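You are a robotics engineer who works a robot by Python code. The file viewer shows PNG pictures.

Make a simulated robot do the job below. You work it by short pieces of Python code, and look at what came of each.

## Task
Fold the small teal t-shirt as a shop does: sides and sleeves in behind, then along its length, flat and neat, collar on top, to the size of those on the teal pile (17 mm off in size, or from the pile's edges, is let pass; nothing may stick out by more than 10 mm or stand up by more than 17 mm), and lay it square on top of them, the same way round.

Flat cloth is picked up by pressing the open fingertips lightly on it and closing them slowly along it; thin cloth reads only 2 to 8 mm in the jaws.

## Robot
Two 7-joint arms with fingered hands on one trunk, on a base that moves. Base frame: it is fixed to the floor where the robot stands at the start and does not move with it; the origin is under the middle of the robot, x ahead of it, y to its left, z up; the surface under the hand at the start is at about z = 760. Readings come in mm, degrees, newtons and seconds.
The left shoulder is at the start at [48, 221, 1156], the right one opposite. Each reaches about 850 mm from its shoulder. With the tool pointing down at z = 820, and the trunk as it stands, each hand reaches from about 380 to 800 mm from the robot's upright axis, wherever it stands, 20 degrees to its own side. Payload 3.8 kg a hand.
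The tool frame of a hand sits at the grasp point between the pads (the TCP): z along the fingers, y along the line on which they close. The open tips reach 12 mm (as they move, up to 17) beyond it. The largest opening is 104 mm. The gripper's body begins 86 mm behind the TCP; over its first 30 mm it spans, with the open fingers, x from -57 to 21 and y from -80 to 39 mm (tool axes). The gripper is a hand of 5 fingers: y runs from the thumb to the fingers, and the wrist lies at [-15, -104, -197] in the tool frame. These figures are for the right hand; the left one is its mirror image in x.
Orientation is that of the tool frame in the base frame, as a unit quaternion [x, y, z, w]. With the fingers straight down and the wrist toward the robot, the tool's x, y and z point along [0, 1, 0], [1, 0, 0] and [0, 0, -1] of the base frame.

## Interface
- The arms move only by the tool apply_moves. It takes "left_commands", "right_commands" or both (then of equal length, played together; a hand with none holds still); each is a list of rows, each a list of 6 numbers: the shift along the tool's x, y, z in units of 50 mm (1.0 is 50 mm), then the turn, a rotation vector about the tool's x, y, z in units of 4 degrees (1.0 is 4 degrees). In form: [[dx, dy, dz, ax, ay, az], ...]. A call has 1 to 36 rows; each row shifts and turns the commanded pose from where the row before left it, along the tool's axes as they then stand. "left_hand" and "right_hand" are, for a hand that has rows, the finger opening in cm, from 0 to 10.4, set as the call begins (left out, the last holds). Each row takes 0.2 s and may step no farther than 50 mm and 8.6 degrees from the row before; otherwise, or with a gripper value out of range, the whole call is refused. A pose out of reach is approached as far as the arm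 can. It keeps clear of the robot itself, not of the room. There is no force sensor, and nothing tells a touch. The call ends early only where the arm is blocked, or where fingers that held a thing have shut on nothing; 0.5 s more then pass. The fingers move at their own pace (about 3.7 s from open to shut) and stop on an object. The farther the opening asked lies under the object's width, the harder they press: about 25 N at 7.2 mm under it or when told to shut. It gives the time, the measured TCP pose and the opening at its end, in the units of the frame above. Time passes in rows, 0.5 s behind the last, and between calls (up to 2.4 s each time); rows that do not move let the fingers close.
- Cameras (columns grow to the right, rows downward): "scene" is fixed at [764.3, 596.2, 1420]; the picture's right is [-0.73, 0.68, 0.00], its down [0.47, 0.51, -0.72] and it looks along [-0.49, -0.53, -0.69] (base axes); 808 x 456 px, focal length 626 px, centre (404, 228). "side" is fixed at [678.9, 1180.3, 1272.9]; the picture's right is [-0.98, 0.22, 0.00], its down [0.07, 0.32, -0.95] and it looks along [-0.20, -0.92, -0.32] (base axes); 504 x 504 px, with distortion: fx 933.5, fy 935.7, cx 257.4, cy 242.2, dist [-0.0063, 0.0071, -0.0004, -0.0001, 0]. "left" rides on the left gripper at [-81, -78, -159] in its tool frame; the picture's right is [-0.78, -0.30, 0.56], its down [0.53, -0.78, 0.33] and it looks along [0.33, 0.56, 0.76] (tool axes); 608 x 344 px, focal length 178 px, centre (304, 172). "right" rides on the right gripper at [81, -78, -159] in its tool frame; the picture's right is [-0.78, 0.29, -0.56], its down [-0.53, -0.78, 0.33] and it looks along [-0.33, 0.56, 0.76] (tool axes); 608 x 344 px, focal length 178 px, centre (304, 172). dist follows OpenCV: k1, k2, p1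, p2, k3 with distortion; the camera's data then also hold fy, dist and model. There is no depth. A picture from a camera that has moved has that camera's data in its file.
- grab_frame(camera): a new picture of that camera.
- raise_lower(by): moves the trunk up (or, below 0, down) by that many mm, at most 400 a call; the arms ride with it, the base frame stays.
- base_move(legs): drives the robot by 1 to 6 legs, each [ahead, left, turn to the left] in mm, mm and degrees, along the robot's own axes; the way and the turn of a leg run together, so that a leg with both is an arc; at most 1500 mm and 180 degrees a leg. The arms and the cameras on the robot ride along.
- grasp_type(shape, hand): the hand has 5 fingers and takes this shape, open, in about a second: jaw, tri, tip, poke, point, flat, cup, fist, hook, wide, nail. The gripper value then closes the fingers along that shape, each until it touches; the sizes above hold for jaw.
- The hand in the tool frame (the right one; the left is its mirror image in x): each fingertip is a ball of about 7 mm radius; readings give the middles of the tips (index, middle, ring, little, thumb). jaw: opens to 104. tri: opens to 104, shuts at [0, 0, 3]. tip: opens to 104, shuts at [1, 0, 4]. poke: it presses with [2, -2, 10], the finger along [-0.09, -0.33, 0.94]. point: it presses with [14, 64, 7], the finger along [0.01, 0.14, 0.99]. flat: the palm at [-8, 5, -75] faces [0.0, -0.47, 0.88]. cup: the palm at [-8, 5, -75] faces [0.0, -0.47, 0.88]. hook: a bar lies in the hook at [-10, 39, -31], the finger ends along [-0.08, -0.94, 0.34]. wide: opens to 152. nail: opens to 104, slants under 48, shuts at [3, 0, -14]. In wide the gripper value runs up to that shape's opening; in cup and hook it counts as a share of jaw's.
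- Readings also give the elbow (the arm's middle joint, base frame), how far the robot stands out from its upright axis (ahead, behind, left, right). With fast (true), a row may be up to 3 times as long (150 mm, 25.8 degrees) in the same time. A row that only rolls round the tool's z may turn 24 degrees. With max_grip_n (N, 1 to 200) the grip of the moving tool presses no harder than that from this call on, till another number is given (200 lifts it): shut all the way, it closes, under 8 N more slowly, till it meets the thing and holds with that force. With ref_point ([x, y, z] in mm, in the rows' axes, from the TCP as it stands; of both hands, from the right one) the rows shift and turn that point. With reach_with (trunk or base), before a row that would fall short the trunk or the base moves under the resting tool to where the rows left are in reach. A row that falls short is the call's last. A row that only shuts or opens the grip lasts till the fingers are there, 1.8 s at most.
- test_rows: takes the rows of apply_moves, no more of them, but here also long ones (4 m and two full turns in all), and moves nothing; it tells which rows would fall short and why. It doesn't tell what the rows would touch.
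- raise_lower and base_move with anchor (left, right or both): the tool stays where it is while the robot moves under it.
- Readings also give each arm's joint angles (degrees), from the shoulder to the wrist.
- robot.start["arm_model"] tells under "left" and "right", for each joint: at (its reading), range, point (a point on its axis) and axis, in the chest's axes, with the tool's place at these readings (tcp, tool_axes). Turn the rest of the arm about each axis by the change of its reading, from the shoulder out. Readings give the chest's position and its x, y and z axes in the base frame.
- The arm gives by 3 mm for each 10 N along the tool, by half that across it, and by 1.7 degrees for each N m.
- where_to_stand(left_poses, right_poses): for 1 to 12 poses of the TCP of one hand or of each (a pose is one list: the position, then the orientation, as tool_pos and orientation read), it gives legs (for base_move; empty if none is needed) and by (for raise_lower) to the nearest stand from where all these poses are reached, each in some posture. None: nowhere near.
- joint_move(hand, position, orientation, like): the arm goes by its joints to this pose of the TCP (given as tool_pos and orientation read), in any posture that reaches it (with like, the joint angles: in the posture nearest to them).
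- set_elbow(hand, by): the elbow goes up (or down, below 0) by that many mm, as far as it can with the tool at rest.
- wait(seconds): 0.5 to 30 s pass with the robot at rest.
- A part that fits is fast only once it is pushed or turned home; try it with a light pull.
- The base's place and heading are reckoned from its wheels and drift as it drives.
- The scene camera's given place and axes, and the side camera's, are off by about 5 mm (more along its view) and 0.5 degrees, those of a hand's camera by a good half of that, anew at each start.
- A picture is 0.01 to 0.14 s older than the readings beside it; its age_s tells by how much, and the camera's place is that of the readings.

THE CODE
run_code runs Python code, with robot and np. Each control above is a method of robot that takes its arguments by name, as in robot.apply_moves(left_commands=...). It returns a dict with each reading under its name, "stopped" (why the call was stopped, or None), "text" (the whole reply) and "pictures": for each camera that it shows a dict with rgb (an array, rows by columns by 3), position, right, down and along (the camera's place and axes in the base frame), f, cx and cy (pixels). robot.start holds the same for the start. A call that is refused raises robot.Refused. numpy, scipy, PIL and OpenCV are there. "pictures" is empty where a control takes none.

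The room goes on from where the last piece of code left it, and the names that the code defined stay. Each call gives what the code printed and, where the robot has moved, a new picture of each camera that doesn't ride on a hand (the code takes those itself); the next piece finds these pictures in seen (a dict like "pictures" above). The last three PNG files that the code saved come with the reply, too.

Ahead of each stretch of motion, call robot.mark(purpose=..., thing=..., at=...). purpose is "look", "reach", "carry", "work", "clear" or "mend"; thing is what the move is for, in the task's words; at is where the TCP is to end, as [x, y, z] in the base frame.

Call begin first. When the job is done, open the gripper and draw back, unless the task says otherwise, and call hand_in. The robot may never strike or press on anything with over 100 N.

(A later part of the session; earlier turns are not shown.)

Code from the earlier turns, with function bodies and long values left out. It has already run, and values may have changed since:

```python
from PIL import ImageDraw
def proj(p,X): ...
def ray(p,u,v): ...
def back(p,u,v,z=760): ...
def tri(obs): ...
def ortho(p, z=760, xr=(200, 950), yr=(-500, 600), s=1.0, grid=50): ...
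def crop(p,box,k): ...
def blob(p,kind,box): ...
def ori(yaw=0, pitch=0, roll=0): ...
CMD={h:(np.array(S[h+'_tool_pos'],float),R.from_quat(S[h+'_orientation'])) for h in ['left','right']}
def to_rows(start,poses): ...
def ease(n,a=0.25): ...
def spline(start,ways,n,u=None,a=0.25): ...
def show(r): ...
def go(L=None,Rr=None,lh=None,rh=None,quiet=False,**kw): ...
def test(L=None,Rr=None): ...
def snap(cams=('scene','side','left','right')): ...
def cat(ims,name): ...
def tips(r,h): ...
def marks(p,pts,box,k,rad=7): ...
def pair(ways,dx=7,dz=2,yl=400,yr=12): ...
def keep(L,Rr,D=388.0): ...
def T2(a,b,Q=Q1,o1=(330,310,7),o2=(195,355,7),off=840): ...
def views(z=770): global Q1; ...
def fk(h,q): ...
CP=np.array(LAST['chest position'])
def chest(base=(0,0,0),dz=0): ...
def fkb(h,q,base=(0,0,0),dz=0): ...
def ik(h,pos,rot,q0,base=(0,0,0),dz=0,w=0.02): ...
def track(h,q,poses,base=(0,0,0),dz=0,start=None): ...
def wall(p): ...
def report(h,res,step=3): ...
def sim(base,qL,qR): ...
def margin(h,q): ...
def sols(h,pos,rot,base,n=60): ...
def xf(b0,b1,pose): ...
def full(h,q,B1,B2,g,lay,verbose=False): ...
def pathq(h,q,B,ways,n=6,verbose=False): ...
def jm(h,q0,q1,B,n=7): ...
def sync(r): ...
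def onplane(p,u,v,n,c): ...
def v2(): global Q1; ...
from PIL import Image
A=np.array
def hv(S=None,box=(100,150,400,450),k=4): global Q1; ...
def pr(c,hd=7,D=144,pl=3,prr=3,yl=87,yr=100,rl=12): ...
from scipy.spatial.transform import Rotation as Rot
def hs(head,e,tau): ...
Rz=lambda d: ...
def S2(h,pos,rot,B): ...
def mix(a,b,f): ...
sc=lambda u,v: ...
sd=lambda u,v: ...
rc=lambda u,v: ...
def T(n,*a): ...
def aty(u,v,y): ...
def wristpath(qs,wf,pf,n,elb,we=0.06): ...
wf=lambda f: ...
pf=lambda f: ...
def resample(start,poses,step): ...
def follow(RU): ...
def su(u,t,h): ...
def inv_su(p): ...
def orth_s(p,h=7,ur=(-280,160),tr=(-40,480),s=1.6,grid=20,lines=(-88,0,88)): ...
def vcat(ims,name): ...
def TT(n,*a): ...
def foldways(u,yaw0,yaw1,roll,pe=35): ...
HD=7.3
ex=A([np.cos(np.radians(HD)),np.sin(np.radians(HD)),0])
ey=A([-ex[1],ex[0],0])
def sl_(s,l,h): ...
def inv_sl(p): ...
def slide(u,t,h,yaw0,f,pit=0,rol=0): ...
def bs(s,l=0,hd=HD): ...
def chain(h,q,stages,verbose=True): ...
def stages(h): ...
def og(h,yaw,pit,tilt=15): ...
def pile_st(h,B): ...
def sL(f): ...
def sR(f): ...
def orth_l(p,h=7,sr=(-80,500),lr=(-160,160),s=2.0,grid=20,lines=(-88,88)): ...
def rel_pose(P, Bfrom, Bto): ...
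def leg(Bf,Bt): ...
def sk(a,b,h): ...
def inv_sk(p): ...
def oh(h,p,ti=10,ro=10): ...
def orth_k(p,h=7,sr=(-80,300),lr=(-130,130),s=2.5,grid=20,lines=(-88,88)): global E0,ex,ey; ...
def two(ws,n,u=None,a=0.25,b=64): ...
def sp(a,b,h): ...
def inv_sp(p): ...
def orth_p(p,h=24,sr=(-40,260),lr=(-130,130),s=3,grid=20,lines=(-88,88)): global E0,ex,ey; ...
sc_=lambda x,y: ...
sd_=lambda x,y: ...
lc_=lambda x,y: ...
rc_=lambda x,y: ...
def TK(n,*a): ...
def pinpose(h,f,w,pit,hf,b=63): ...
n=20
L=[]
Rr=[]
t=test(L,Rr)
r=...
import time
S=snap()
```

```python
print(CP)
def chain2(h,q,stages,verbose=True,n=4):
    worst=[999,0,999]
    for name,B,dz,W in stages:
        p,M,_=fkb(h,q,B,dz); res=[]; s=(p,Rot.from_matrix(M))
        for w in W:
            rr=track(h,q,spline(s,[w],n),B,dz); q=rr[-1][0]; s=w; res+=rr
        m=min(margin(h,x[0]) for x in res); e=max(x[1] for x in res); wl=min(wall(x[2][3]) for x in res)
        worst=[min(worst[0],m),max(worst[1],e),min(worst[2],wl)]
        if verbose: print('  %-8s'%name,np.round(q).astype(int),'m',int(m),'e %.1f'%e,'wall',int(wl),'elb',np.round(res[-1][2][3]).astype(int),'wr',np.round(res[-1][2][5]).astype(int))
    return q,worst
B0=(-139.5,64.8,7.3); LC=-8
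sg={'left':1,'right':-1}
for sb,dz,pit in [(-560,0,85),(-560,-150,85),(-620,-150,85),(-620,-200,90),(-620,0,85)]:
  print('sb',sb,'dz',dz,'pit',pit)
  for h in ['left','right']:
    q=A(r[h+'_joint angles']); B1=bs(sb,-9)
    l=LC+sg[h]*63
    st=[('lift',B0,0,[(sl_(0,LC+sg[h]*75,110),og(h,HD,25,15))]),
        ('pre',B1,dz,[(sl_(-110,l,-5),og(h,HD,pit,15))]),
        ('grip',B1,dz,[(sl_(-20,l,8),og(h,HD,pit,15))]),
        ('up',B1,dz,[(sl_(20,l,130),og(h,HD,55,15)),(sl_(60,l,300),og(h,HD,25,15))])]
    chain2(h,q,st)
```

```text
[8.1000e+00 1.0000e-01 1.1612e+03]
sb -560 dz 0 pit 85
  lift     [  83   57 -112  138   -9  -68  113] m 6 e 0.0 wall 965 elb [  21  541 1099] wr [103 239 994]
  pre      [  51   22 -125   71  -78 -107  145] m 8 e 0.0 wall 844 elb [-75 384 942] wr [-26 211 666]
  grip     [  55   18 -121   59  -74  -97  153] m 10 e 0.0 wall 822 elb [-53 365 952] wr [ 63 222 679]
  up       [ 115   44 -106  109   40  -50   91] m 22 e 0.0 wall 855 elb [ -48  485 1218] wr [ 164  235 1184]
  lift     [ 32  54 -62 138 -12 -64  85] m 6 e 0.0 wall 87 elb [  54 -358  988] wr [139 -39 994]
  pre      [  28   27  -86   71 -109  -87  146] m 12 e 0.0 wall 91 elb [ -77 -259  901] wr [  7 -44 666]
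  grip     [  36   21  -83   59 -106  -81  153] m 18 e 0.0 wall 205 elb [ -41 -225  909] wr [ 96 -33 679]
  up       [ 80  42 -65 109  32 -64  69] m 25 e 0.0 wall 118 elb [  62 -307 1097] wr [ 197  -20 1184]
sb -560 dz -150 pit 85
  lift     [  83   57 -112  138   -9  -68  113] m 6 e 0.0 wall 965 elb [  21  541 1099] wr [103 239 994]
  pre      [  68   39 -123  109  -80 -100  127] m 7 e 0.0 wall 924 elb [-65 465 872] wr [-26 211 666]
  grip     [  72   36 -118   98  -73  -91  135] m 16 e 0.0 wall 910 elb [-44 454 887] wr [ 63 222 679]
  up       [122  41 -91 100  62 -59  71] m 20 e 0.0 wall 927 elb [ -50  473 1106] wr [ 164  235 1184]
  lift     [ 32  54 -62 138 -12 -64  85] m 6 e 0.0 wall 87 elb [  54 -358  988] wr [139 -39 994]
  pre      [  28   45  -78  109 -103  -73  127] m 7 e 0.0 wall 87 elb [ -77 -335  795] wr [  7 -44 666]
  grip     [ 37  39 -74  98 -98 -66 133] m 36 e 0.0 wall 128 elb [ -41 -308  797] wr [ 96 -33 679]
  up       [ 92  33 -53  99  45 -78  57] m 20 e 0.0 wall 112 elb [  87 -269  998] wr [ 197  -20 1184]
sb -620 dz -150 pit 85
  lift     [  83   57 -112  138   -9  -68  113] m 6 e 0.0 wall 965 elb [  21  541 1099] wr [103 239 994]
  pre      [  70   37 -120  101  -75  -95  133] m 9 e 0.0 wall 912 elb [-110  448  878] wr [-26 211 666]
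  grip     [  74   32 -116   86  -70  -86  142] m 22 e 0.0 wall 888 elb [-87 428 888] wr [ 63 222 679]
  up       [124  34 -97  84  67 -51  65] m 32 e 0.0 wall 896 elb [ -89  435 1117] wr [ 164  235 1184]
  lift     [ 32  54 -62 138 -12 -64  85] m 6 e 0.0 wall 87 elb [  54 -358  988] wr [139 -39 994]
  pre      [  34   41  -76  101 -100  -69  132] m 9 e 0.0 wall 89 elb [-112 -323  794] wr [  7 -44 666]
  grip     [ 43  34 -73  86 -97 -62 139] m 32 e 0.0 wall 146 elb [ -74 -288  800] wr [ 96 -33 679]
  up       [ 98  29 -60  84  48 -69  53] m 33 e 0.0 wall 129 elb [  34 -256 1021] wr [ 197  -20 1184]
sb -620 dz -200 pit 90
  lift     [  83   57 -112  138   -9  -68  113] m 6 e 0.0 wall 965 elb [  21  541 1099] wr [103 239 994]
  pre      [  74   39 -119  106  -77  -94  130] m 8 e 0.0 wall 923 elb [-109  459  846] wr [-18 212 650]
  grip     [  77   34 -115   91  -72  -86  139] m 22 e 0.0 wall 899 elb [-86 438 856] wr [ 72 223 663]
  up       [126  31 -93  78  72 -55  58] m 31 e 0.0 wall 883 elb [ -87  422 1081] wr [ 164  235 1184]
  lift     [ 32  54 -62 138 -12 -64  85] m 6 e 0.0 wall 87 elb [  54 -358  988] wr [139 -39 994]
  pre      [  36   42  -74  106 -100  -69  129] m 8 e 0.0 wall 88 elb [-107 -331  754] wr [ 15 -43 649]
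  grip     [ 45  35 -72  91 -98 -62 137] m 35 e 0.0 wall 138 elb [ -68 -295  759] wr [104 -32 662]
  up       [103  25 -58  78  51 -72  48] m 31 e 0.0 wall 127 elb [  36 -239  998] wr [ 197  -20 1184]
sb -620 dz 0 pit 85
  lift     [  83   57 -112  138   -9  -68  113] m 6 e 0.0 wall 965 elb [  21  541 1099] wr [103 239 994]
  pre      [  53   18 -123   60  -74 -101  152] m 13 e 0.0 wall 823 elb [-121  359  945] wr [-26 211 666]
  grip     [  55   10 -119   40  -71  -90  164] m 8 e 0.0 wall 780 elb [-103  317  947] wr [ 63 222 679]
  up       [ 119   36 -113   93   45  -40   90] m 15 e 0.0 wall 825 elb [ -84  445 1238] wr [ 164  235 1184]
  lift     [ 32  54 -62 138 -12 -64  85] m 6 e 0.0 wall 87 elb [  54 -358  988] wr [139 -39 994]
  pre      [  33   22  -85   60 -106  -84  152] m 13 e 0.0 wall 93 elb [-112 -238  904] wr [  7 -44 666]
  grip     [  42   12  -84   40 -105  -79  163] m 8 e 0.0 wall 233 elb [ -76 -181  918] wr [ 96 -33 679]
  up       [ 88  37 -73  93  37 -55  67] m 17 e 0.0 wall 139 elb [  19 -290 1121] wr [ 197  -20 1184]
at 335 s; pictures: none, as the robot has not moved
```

```python
def pw(h,a,hh,pit,bc=-4,half=63): return (sp(a,bc+sg[h]*half,hh),og(h,8,pit,15))
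for B2 in [(85,-20,0),(85,-40,-5),(85,-60,-5),(85,-20,-10)]:
  for dz in [-150]:
    print(B2,dz)
    for h,q in [('left',A([110,30,-80,100,60,-60,60.])),('right',A([60,0,-20,100,20,-70,30.]))]:
        st=[('mid',B2,dz,[pw(h,10,250,25)]),('w2',B2,dz,[pw(h,100,170,15)]),('end10',B2,dz,[pw(h,160,75,10)]),('end0',B2,dz,[pw(h,160,70,0)]),('end-15',B2,dz,[pw(h,162,65,-15)]),('end-30',B2,dz,[pw(h,165,60,-30)])]
        chain2(h,q,st)
```

```text
(85, -20, 0) -150
  mid      [113  15 -84 101  44 -86  96] m 28 e 0.0 wall 652 elb [ 411  248 1087] wr [ 452  -75 1134]
  w2       [105  12 -87  81  47 -72  86] m 31 e 0.0 wall 637 elb [ 422  234 1044] wr [ 565  -60 1082]
  end10    [ 96   6 -89  61  48 -59  78] m 29 e 0.0 wall 604 elb [ 426  203 1000] wr [ 638  -49 1000]
  end0     [ 96   1 -85  48  60 -62  66] m 23 e 0.0 wall 578 elb [ 425  176 1001] wr [ 669  -45 1016]
  end-15   [ 98 -16 -75  11  72 -66  43] m 6 e 8.7 wall 494 elb [ 404   91 1016] wr [ 709  -33 1028]
  end-30   [ 97 -14 -69  11  74 -70  42] m 6 e 40.0 wall 497 elb [ 409  102 1014] wr [ 718   -9 1024]
  mid      [ 53  23   3 114  42 -94  14] m 20 e 0.0 wall 53 elb [ 344 -358  839] wr [ 487 -330 1134]
  w2       [ 58  20  -6  90  38 -86   9] m 22 e 0.0 wall 56 elb [ 365 -336  854] wr [ 601 -314 1082]
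  end10    [ 61  15 -10  69  35 -73   2] m 31 e 0.0 wall 77 elb [ 376 -313  859] wr [ 674 -304 1000]
  end0     [ 69  14 -12  56  35 -80   2] m 35 e 0.0 wall 95 elb [ 398 -304  896] wr [ 704 -299 1016]
  end-15   [ 94   6 -16  11  33 -77  -5] m 9 e 3.1 wall 105 elb [ 425 -265 1018] wr [ 753 -291 1031]
  end-30   [ 94   6 -20  11  33 -81   0] m 8 e 37.9 wall 139 elb [ 425 -259 1018] wr [ 754 -280 1031]
(85, -40, -5) -150
  mid      [113  25 -84 108  44 -89  96] m 26 e 0.0 wall 651 elb [ 425  249 1082] wr [ 452  -75 1134]
  w2       [105  23 -86  90  47 -74  87] m 29 e 0.0 wall 641 elb [ 436  241 1042] wr [ 565  -60 1082]
  end10    [ 96  18 -89  72  47 -61  82] m 41 e 0.0 wall 616 elb [ 442  215 1000] wr [ 638  -49 1000]
  end0     [ 96  15 -86  62  59 -64  71] m 37 e 0.0 wall 595 elb [ 444  196 1001] wr [ 669  -45 1016]
  end-15   [ 96   2 -79  35  73 -71  52] m 25 e 0.0 wall 534 elb [ 442  134 1006] wr [ 722  -37 1031]
  end-30   [ 98  -8 -72  11  78 -75  40] m 8 e 23.8 wall 481 elb [ 430   85 1017] wr [ 743  -18 1028]
  mid      [ 57  18  -5 111  40 -91  16] m 23 e 0.0 wall 39 elb [ 334 -373  846] wr [ 487 -330 1134]
  w2       [ 62  14 -13  86  36 -83  10] m 25 e 0.0 wall 43 elb [ 356 -349  865] wr [ 601 -314 1082]
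  end10    [ 65   9 -16  62  35 -70   3] m 31 e 0.0 wall 65 elb [ 369 -324  876] wr [ 674 -304 1000]
  end0     [ 75   6 -17  47  35 -75   2] m 29 e 0.0 wall 86 elb [ 390 -311  920] wr [ 704 -299 1016]
  end-15   [ 94  -1 -20  11  36 -73  -3] m 8 e 14.1 wall 100 elb [ 406 -276 1017] wr [ 735 -290 1028]
  end-30   [ 94  -1 -24  11  36 -78   3] m 8 e 49.2 wall 129 elb [ 406 -272 1017] wr [ 735 -281 1029]
(85, -60, -5) -150
  mid      [113  29 -83 111  44 -88  95] m 26 e 0.0 wall 650 elb [ 421  248 1080] wr [ 452  -75 1134]
  w2       [104  27 -86  92  47 -74  87] m 29 e 0.0 wall 640 elb [ 431  238 1041] wr [ 565  -60 1082]
  end10    [ 96  22 -89  75  47 -61  81] m 43 e 0.0 wall 614 elb [ 439  213 1000] wr [ 638  -49 1000]
  end0     [ 96  18 -86  65  60 -64  71] m 41 e 0.0 wall 594 elb [ 443  194 1001] wr [ 669  -45 1016]
  end-15   [ 96   7 -80  40  74 -71  53] m 30 e 0.0 wall 538 elb [ 444  138 1005] wr [ 722  -37 1031]
  end-30   [ 98  -6 -73  11  80 -76  38] m 8 e 20.1 wall 469 elb [ 433   73 1017] wr [ 748  -21 1029]
  mid      [ 57  17  -8 112  38 -92  18] m 23 e 0.0 wall 27 elb [ 338 -385  846] wr [ 487 -330 1134]
  w2       [ 62  12 -14  86  35 -83  12] m 25 e 0.0 wall 31 elb [ 358 -360  864] wr [ 601 -314 1082]
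  end10    [ 65   7 -17  62  34 -70   5] m 30 e 0.0 wall 53 elb [ 371 -336  875] wr [ 674 -304 1000]
  end0     [ 75   5 -19  47  34 -75   4] m 27 e 0.0 wall 74 elb [ 391 -323  919] wr [ 704 -299 1016]
  end-15   [ 94  -2 -21  11  35 -72  -1] m 8 e 13.8 wall 89 elb [ 406 -287 1017] wr [ 735 -291 1028]
  end-30   [ 94  -3 -25  11  36 -77   4] m 8 e 49.0 wall 118 elb [ 406 -284 1017] wr [ 736 -284 1029]
(85, -20, -10) -150
  mid      [113  27 -84 109  44 -92  98] m 22 e 0.0 wall 649 elb [ 447  250 1083] wr [ 452  -75 1134]
  w2       [105  27 -87  92  46 -77  90] m 25 e 0.0 wall 647 elb [ 455  248 1042] wr [ 565  -60 1082]
  end10    [ 96  23 -90  76  46 -64  85] m 40 e 0.0 wall 626 elb [ 461  228 1001] wr [ 638  -49 1000]
  end0     [ 96  20 -86  67  58 -66  75] m 43 e 0.0 wall 609 elb [ 463  212 1002] wr [ 669  -45 1016]
  end-15   [ 96  11 -80  44  72 -72  59] m 33 e 0.0 wall 561 elb [ 462  163 1003] wr [ 722  -37 1031]
  end-30   [ 98  -4 -73  11  79 -77  41] m 8 e 15.7 wall 488 elb [ 446   90 1017] wr [ 756  -21 1030]
  mid      [ 59  16  -8 106  42 -89  13] m 26 e 0.0 wall 52 elb [ 316 -363  855] wr [ 487 -330 1134]
  w2       [ 66  10 -15  79  38 -80   7] m 27 e 0.0 wall 56 elb [ 342 -335  879] wr [ 601 -314 1082]
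  end10    [ 71   4 -18  52  37 -67  -2] m 27 e 0.0 wall 80 elb [ 360 -307  900] wr [ 674 -304 1000]
  end0     [ 83   0 -19  31  38 -69  -4] m 23 e 0.0 wall 105 elb [ 380 -288  960] wr [ 704 -299 1016]
  end-15   [ 94  -4 -23  11  38 -69  -4] m 8 e 26.9 wall 135 elb [ 386 -265 1015] wr [ 715 -287 1025]
  end-30   [ 94  -4 -27  11  38 -74   2] m 8 e 61.7 wall 142 elb [ 386 -261 1016] wr [ 715 -278 1027]
at 335 s; pictures: none, as the robot has not moved
```

```python
W={}
for h in ['left','right']:
    p,o=CMD[h]; th=p+o.apply([0,-58,2])
    dR=Rot.from_rotvec(-np.radians(9)*ey)
    o1=dR*o; p1=th-ex*2+A([0,0,4])-o1.apply([0,-58,2])
    dR=Rot.from_rotvec(-np.radians(15)*ey)
    o2=dR*o; p2=th-ex*12+A([0,0,16])-o2.apply([0,-58,2])
    p3=sl_(25,LC+sg[h]*76,95); o3=og(h,HD,20,15)
    print(h,inv_sl(p),inv_sl(p1),inv_sl(p2))
    W[h]=spline(CMD[h],[(p1,o1),(p2,o2),(p3,o3)],10)
t=test(W['left'],W['right'])
cams=[[w[0]+w[1].apply([-81*sg[h],-78,-159]) for w in W[h]] for h in ['left','right']]
print(np.round(np.linalg.norm(A(cams[0])-A(cams[1]),axis=1)))
if 'every row is in reach' in t['text']:
    robot.mark(purpose='clear',thing='small teal t-shirt',at=[float(x) for x in W['left'][-1][0]])
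    r=go(W['left'],W['right'])
    S=hv()
    vcat([orth_l(S[c],12,(-100,200),(-140,120),2.5,20,(LC-88,LC+88)) for c in ['left','right']],'/tmp/o.png')
```

```text
left [32.0, 61.5, 22.5] [29.4, 61.5, 35.5] [18.3, 61.5, 53.4]
right [32.4, -77.6, 23.8] [29.9, -77.6, 36.8] [18.8, -77.6, 54.7]
every row is in reach
left fingertips at the last pose, as now bent (base frame): [[364.0, 202.0, 872.0], [363.0, 218.0, 867.0], [363.0, 234.0, 866.0], [353.0, 254.0, 879.0], [256.0, 194.0, 832.0]]
right fingertips at the last pose, as now bent (base frame): [[374.0, 63.0, 866.0], [386.0, 48.0, 866.0], [389.0, 32.0, 867.0], [385.0, 11.0, 878.0], [276.0, 44.0, 832.0]]
[63. 63. 63. 62. 63. 65. 69. 73. 76. 78.]
left [309.4 201.3 853.6] err [ 1.2  0.7 -0.4] rot [-0.1  0.3  0. ] w 94.1 j [83.4, 56.7, -109.6, 131.9, -0.5, -61.6, 110.3] elb [28.0, 535.0, 1103.9]
right [329.6  50.5 853.7] err [ 2.1  0.6 -0.3] rot [-0.1  0.  -0.2] w 96.9 j [36.3, 51.1, -61.7, 131.1, -2.6, -63.4, 82.1] elb [76.1, -348.0, 986.0]
t 337.1 stopped None chest [-128.3, 61.7, 1162.7] base [-139.5, 64.8, 7.3]
at 337 s; pictures: scene, side, hands2.png, side2.png, o.png
```

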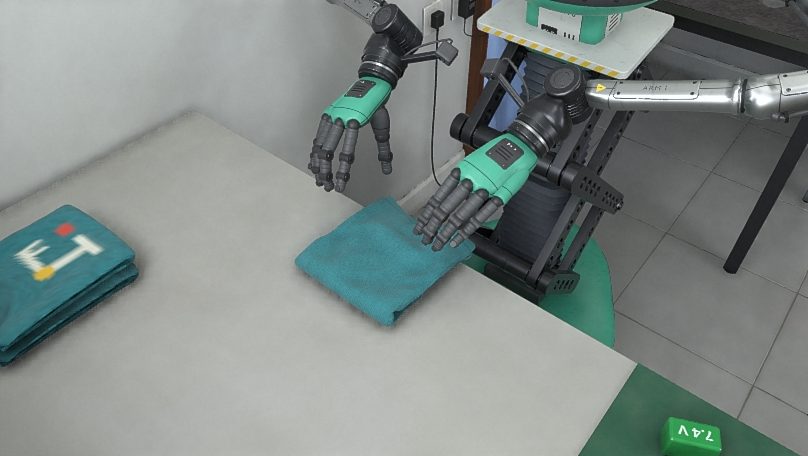

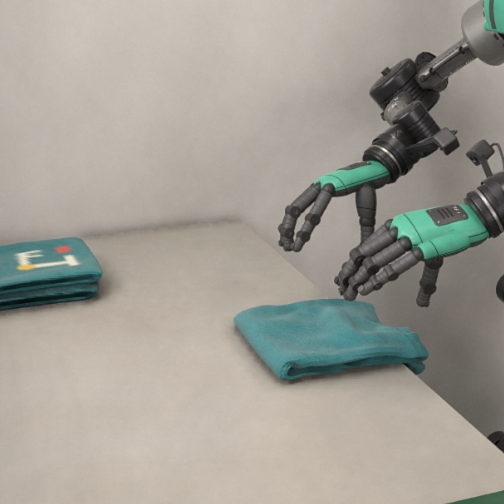

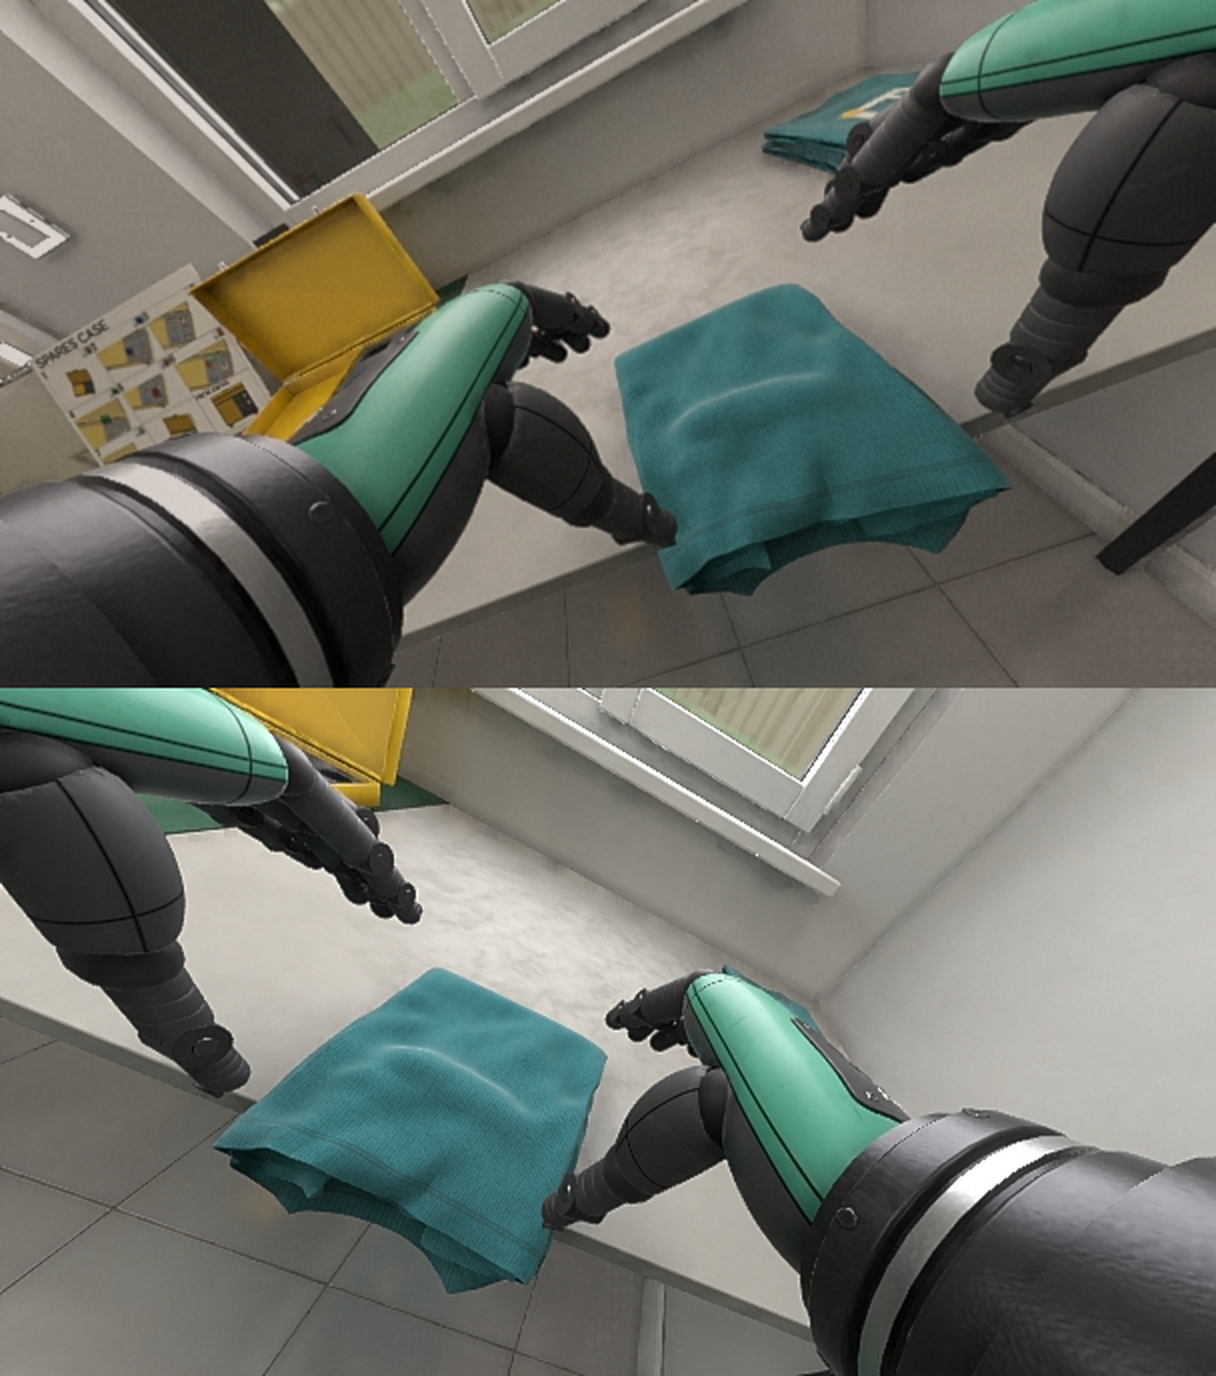

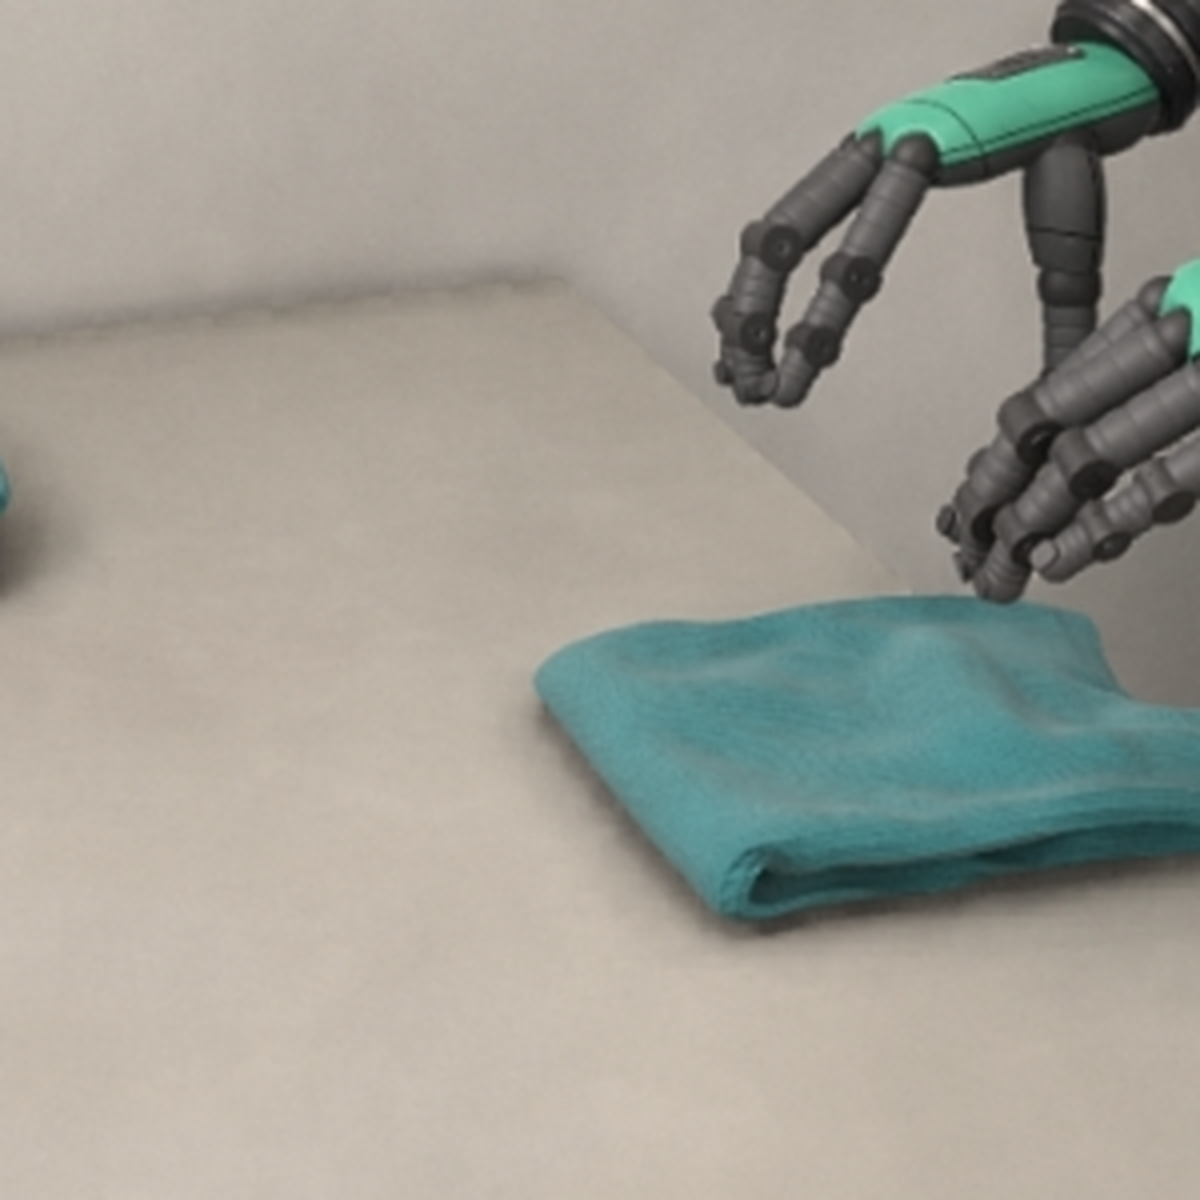

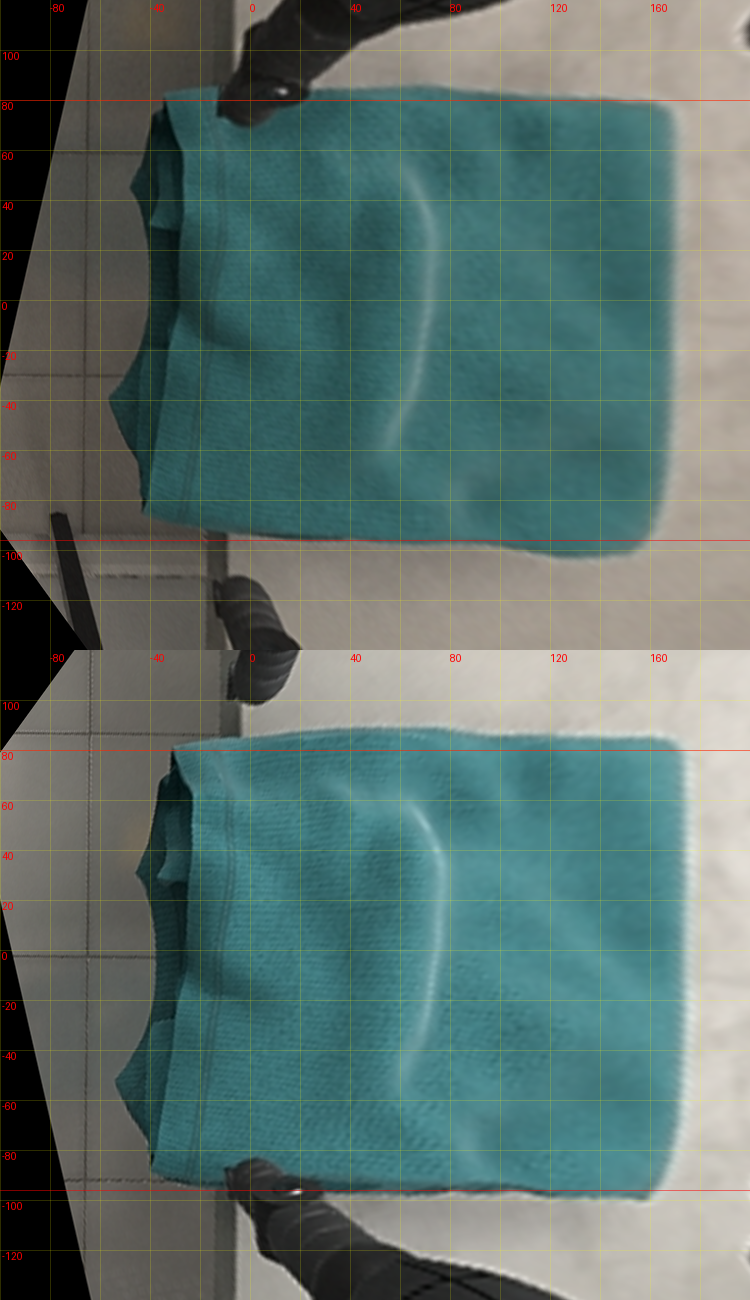

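```python
def gridcrop(p,box,k,step=10):
    im=crop(p,box,k); d=ImageDraw.Draw(im,'RGBA')
    for u in range(int(np.ceil(box[0]/step)*step),box[2],step):
        d.line([(u-box[0])*k,0,(u-box[0])*k,im.height],fill=(255,255,0,50)); d.text(((u-box[0])*k+1,0),str(u),fill=(255,0,0))
    for v in range(int(np.ceil(box[1]/step)*step),box[3],step):
        d.line([0,(v-box[1])*k,im.width,(v-box[1])*k],fill=(255,255,0,50)); d.text((0,(v-box[1])*k+1),str(v),fill=(255,0,0))
    return im
def bright(im,g=0.7): return Image.fromarray((255*(np.asarray(im)/255.)**g).astype('u1'))
vcat([bright(gridcrop(S['left'],(310,200,520,310),6)),bright(gridcrop(S['right'],(95,200,305,310),6))],'/tmp/a.png')
vcat([bright(gridcrop(S['side'],(225,285,445,395),6)),bright(gridcrop(S['scene'],(285,185,505,335),6))],'/tmp/b.png')
```

```text
at 337 s; pictures: a.png, b.png
```

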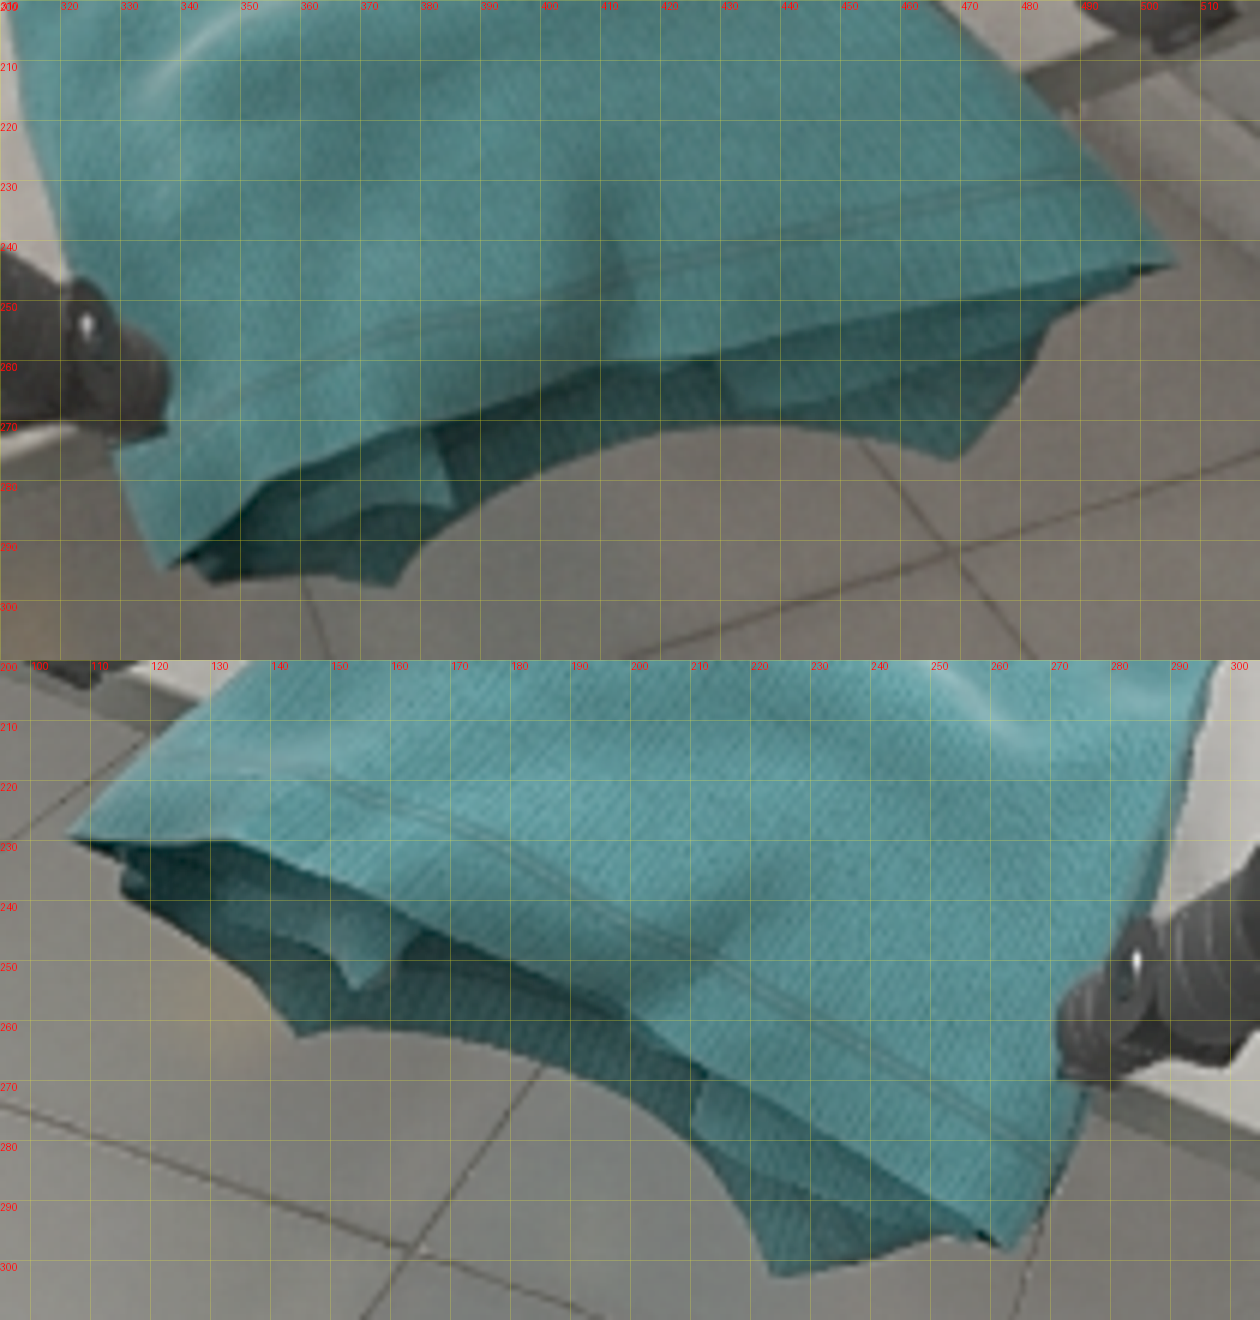

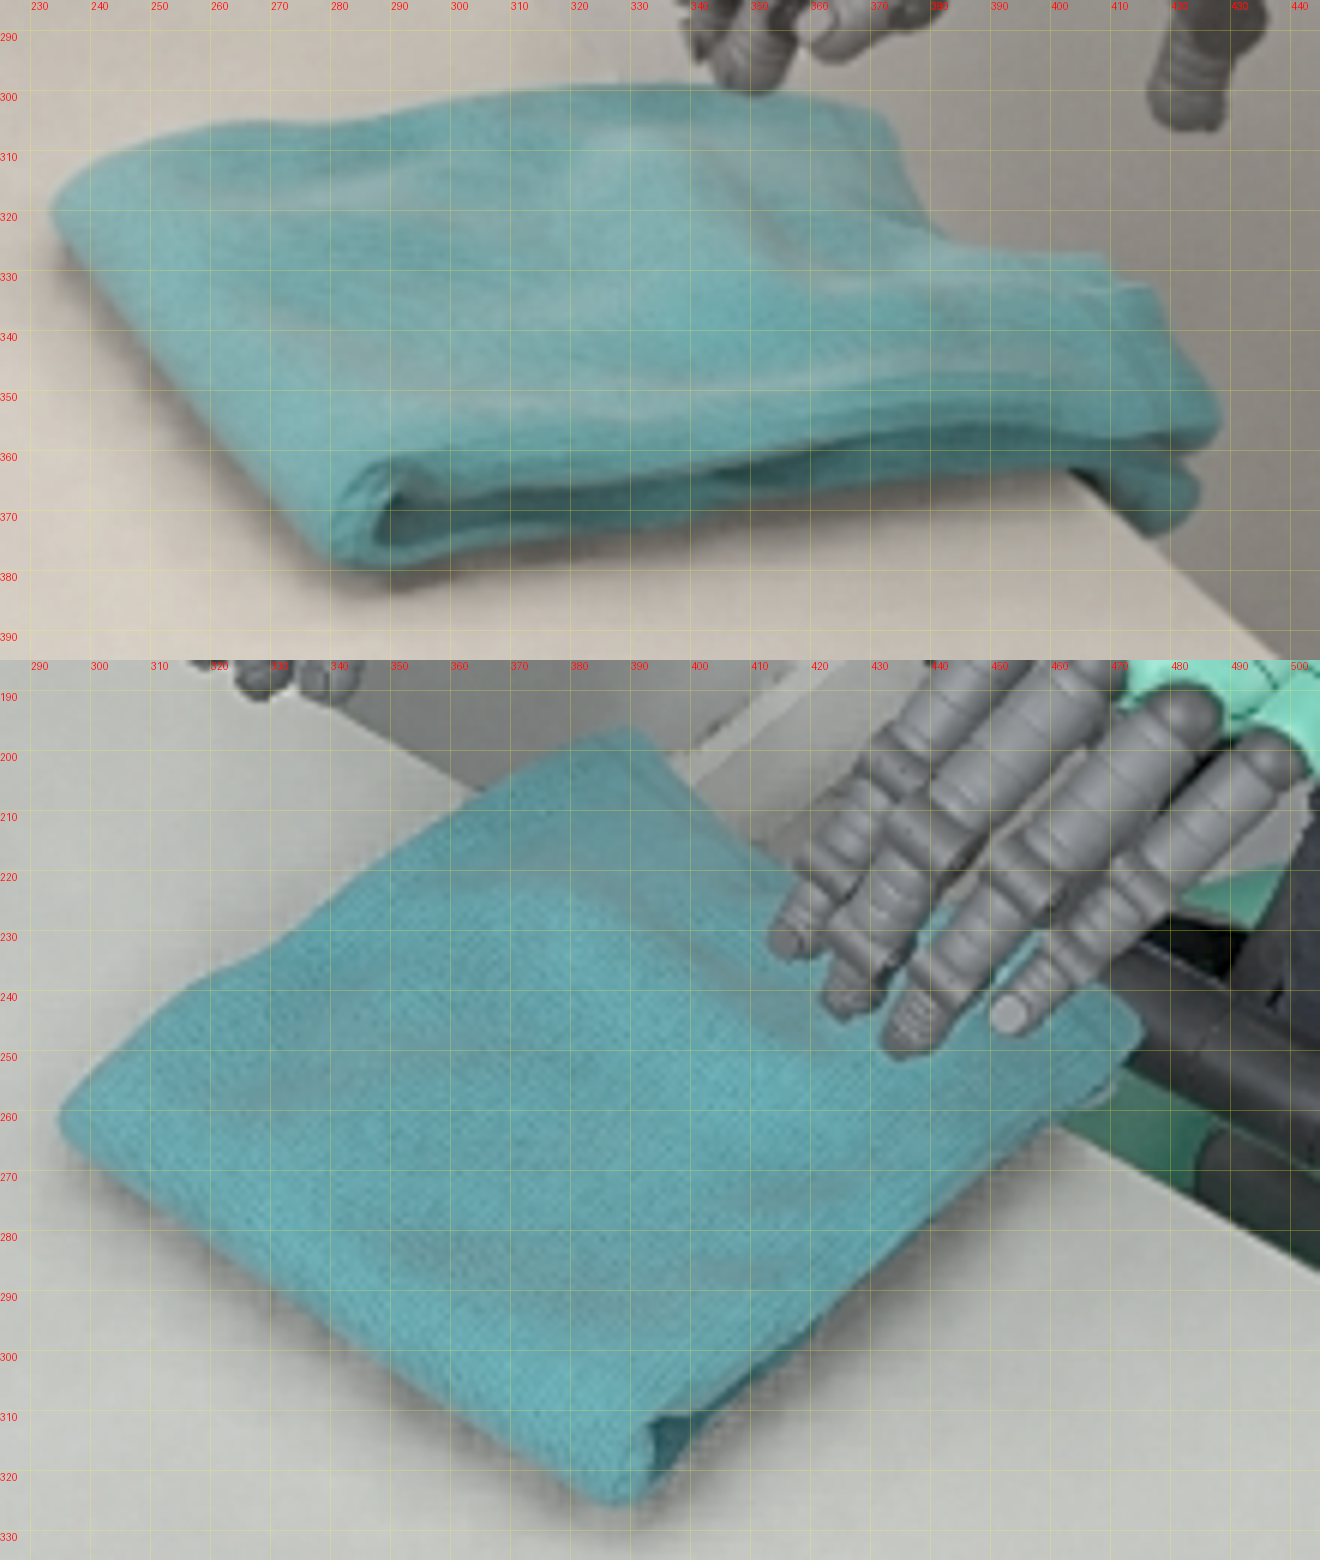

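```python
L_,R_=S['left'],S['right']
def TS(n,*a):
    p,e=tri(list(a)); print(n,inv_sl(p),[x.round(1).tolist() for x in e]); return p
TS('tipL',(L_,375.5,298),(R_,144.5,263))
TS('tipR',(L_,469.5,277),(R_,223.5,303))
TS('hemL',(L_,337,295),(R_,106,229.5))
TS('hemR',(L_,506.5,244),(R_,263.5,298.5))
TS('shL',(L_,345,297.5),(R_,115,239))
TS('flapL',(L_,386,284.5),(R_,154,255))
TS('flapR',(L_,432.5,268.5),(R_,210,280))
TS('hemR side',(L_,506.5,244),(R_,263.5,298.5),(S['side'],372,304),(S['scene'],391,196))
TS('hemL side',(L_,337,295),(R_,106,229.5),(S['side'],428.5,355),(S['scene'],476,246))
# table edge in hand frames
for c,pts in [('left',[(480,212.5),(490,208.5),(311,276)]),('right',[(128,205.5),(276,269),(300,277.5)])]:
    print(c,[inv_sl(back(S[c],u,v,759)) for u,v in pts])
print([inv_sl(back(S['scene'],u,v,759)) for u,v in [(340,193),(365,207),(461,262.5),(503,286)]])
# fold end in scene
print([inv_sl(back(S['scene'],u,v,759+12)) for u,v in [(294.5,262),(320,282),(350,302),(385,325)]])
print([inv_sl(back(S['side'],u,v,759+10)) for u,v in [(233.5,320),(250,343),(278,376)]])
```

```text
tipL [-34.3, 47.8, -36.3] [[-0.6, -1.5], [-1.2, 1.3]]
tipR [-46.4, -53.0, -29.0] [[-1.2, -1.6], [-0.8, 1.6]]
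hemL [-31.8, 82.9, 8.6] [[-0.5, -1.6], [-1.5, 1.4]]
hemR [-39.7, -89.4, 5.1] [[-1.7, -1.9], [-0.8, 1.9]]
shL [-31.2, 78.5, -8.9] [[-0.5, -1.6], [-1.5, 1.4]]
flapL [-38.6, 29.8, 10.5] [[-0.8, -1.8], [-1.4, 1.7]]
flapR [-28.8, -27.1, -30.4] [[-0.3, -0.5], [-0.3, 0.5]]
hemR side [-40.4, -89.4, 9.4] [[0.3, -3.2], [0.1, 1.6], [-0.7, 0.3], [1.9, 0.6]]
hemL side [-32.7, 80.4, 11.6] [[1.1, -2.3], [-0.6, 1.6], [-1.3, -1.3], [2.7, 0.9]]
left [[-4.1, -100.1, 0.0], [-4.1, -111.2, 0.0], [-0.8, 111.3, 0.0]]
right [[3.1, 94.3, 0.0], [-2.3, -95.1, 0.0], [-1.2, -128.9, 0.0]]
[[-0.8, -168.1, 0.0], [-1.3, -114.1, 0.0], [-0.5, 73.0, 0.0], [-1.4, 144.1, 0.0]]
[[158.4, -103.5, 12.0], [162.1, -49.0, 12.0], [161.7, 7.0, 12.0], [160.9, 67.9, 12.0]]
[[158.5, -101.7, 10.0], [161.6, -26.0, 10.0], [160.7, 71.0, 10.0]]
at 337 s; pictures: none, as the robot has not moved
```

```python
names=[k for k,v in globals().items() if isinstance(v,dict) and 'scene' in v and isinstance(v['scene'],dict) and 'rgb' in v['scene']]
print(names)
import os,glob
fs=sorted(glob.glob('/tmp/*.png'),key=os.path.getmtime)[-25:]
print([(os.path.basename(f),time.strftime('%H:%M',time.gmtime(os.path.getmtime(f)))) for f in fs])
ims=[]
for k in names[-16:]:
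    im=crop(globals()[k]['scene'],(250,130,560,370),1); ImageDraw.Draw(im).text((3,3),k,fill=(255,0,0)); ims.append(im)
o=Image.new('RGB',(310*4,240*4))
for i,im in enumerate(ims): o.paste(im,(310*(i%4),240*(i//4)))
o.save('/tmp/a.png')
```

```text
['seen', 'P', 'S', 'Q', 'Q1', 'HANG', 'LAY', 'STR', 'H2', 'HG2', 'HG3', 'HG4', 'LAY2', 'HG5', 'LAY3', 'LAY4', 'S1']
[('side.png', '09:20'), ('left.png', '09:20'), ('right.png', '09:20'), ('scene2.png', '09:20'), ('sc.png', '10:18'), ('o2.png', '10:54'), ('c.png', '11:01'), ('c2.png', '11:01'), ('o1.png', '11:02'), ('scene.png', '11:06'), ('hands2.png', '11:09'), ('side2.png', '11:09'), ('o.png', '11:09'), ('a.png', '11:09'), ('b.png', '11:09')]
at 337 s; pictures: a.png
```

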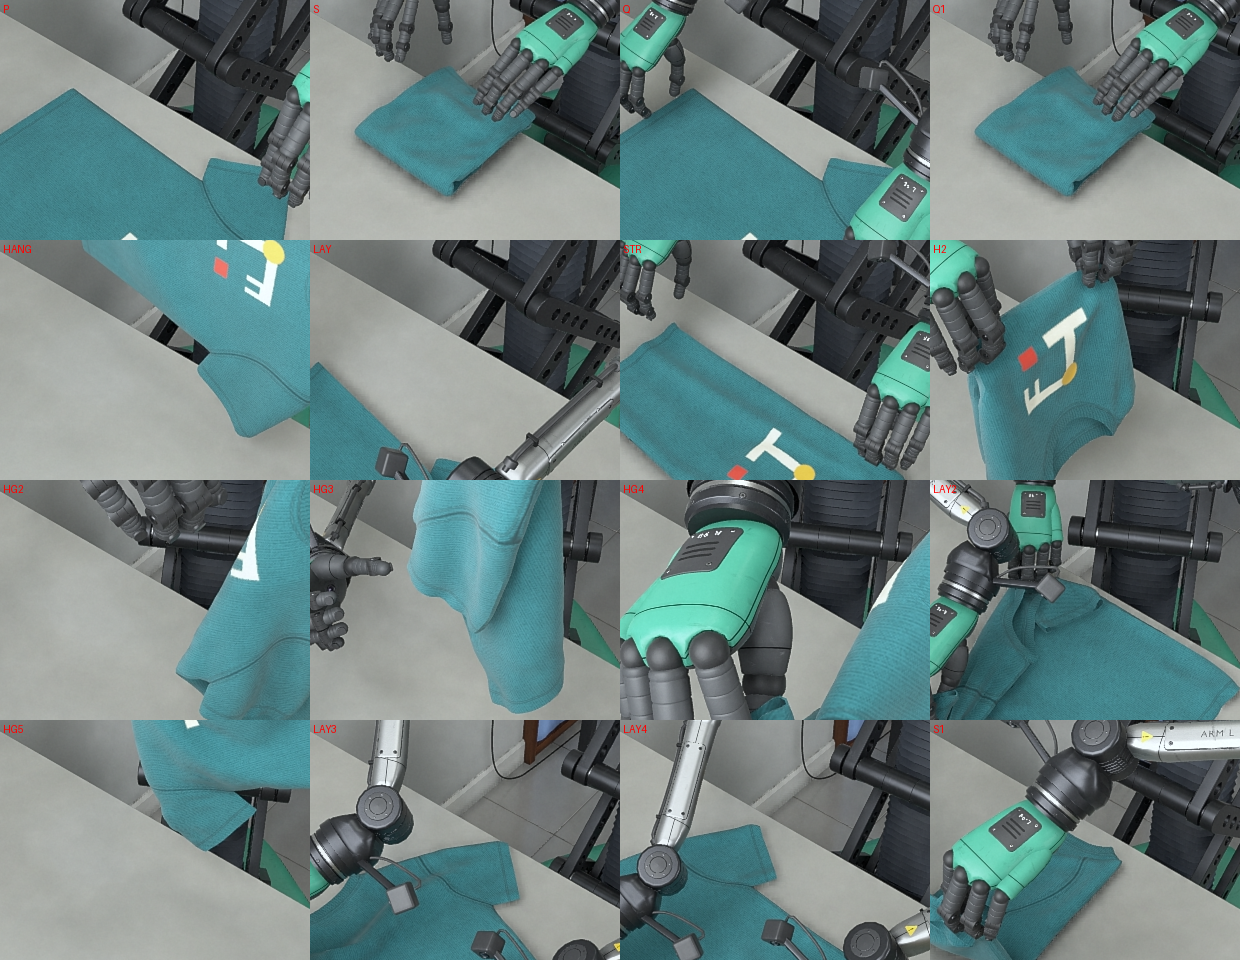

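```python
robot.mark(purpose='reach',thing='small teal t-shirt',at=[float(x) for x in sl_(-139,68,-55)])
r=robot.base_move(legs=[[-164,0,0]]); sync(r); show(r)
if not r['stopped']:
    r=robot.raise_lower(by=-150); sync(r); show(r)
print(r['text'])
S=hv()
print([inv_sl(CMD[h][0]) for h in CMD])
```

```text
left [145.3 182.7 854. ] err [0. 0. 0.] rot [0. 0. 0.] w 94.1 j [83.4, 56.7, -109.6, 131.9, -0.5, -61.5, 110.2] elb [-136.1, 516.0, 1104.0]
right [165.8  31.8 854.5] err [0. 0. 0.] rot [0. 0. 0.] w 96.9 j [36.3, 51.1, -61.7, 131.1, -2.6, -63.4, 82.0] elb [-86.0, -366.9, 986.0]
t 338.9 stopped None chest [-292.9, 41.6, 1162.9] base [-298.8, 38.6, 7.5]
left [145.5 183.1 692.2] err [0. 0. 0.] rot [0. 0. 0.] w 94.1 j [42.7, 59.0, -60.5, 143.4, -5.0, -67.4, 84.8] elb [-171.9, 519.1, 829.2]
right [167.6  32.9 705.8] err [0. 0. 0.] rot [0. 0. 0.] w 96.9 j [5.9, 22.9, -27.3, 143.8, -9.9, -65.5, 41.5] elb [-192.0, -269.9, 711.0]
t 341.4 stopped None chest [-228.4, 50.0, 997.4] base [-298.4, 38.7, 7.5]
t: 341.4
left_tool_pos: [145.5, 183.1, 692.2]
left_orientation: [0.662, 0.721, 0.034, 0.202]
left_gripper_width: 94.1
left_shape: jaw
left_fingertips: [[-6.2, 57.4, 3.1], [11.3, 56.9, 3.7], [27.6, 58.1, 0.7], [42.6, 56.1, -18.7], [-0.3, -57.5, 2.0]]
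left_joint angles: [42.7, 59.0, -60.5, 143.4, -5.0, -67.4, 84.8]
left_elbow: [-171.9, 519.1, 829.2]
right_tool_pos: [167.6, 32.9, 705.8]
right_orientation: [0.627, 0.749, 0.213, 0.017]
right_gripper_width: 96.9
right_shape: jaw
right_fingertips: [[5.7, 54.9, 3.9], [-12.2, 57.2, 4.1], [-27.3, 56.7, -0.3], [-43.1, 55.7, -17.9], [-0.2, -58.8, 2.6]]
right_joint angles: [5.9, 22.9, -27.3, 143.8, -9.9, -65.5, 41.5]
right_elbow: [-192.0, -269.9, 711.0]
trunk travel left (down, up): [-85.0, 371.0]
robot x, y, heading: [-298.4, 38.7, 7.5]
stands out: [530.0, 380.0, 520.0, 390.0]
chest position: [-228.4, 50.0, 997.4]
chest axes: [[0.9297, 0.1218, -0.3477], [-0.1299, 0.9915, -0.0002], [0.3447, 0.0453, 0.9376]]
[[-138.6, 71.3, -66.8], [-135.7, -80.5, -53.2]]
at 341 s; pictures: scene, side, hands2.png, side2.png
```

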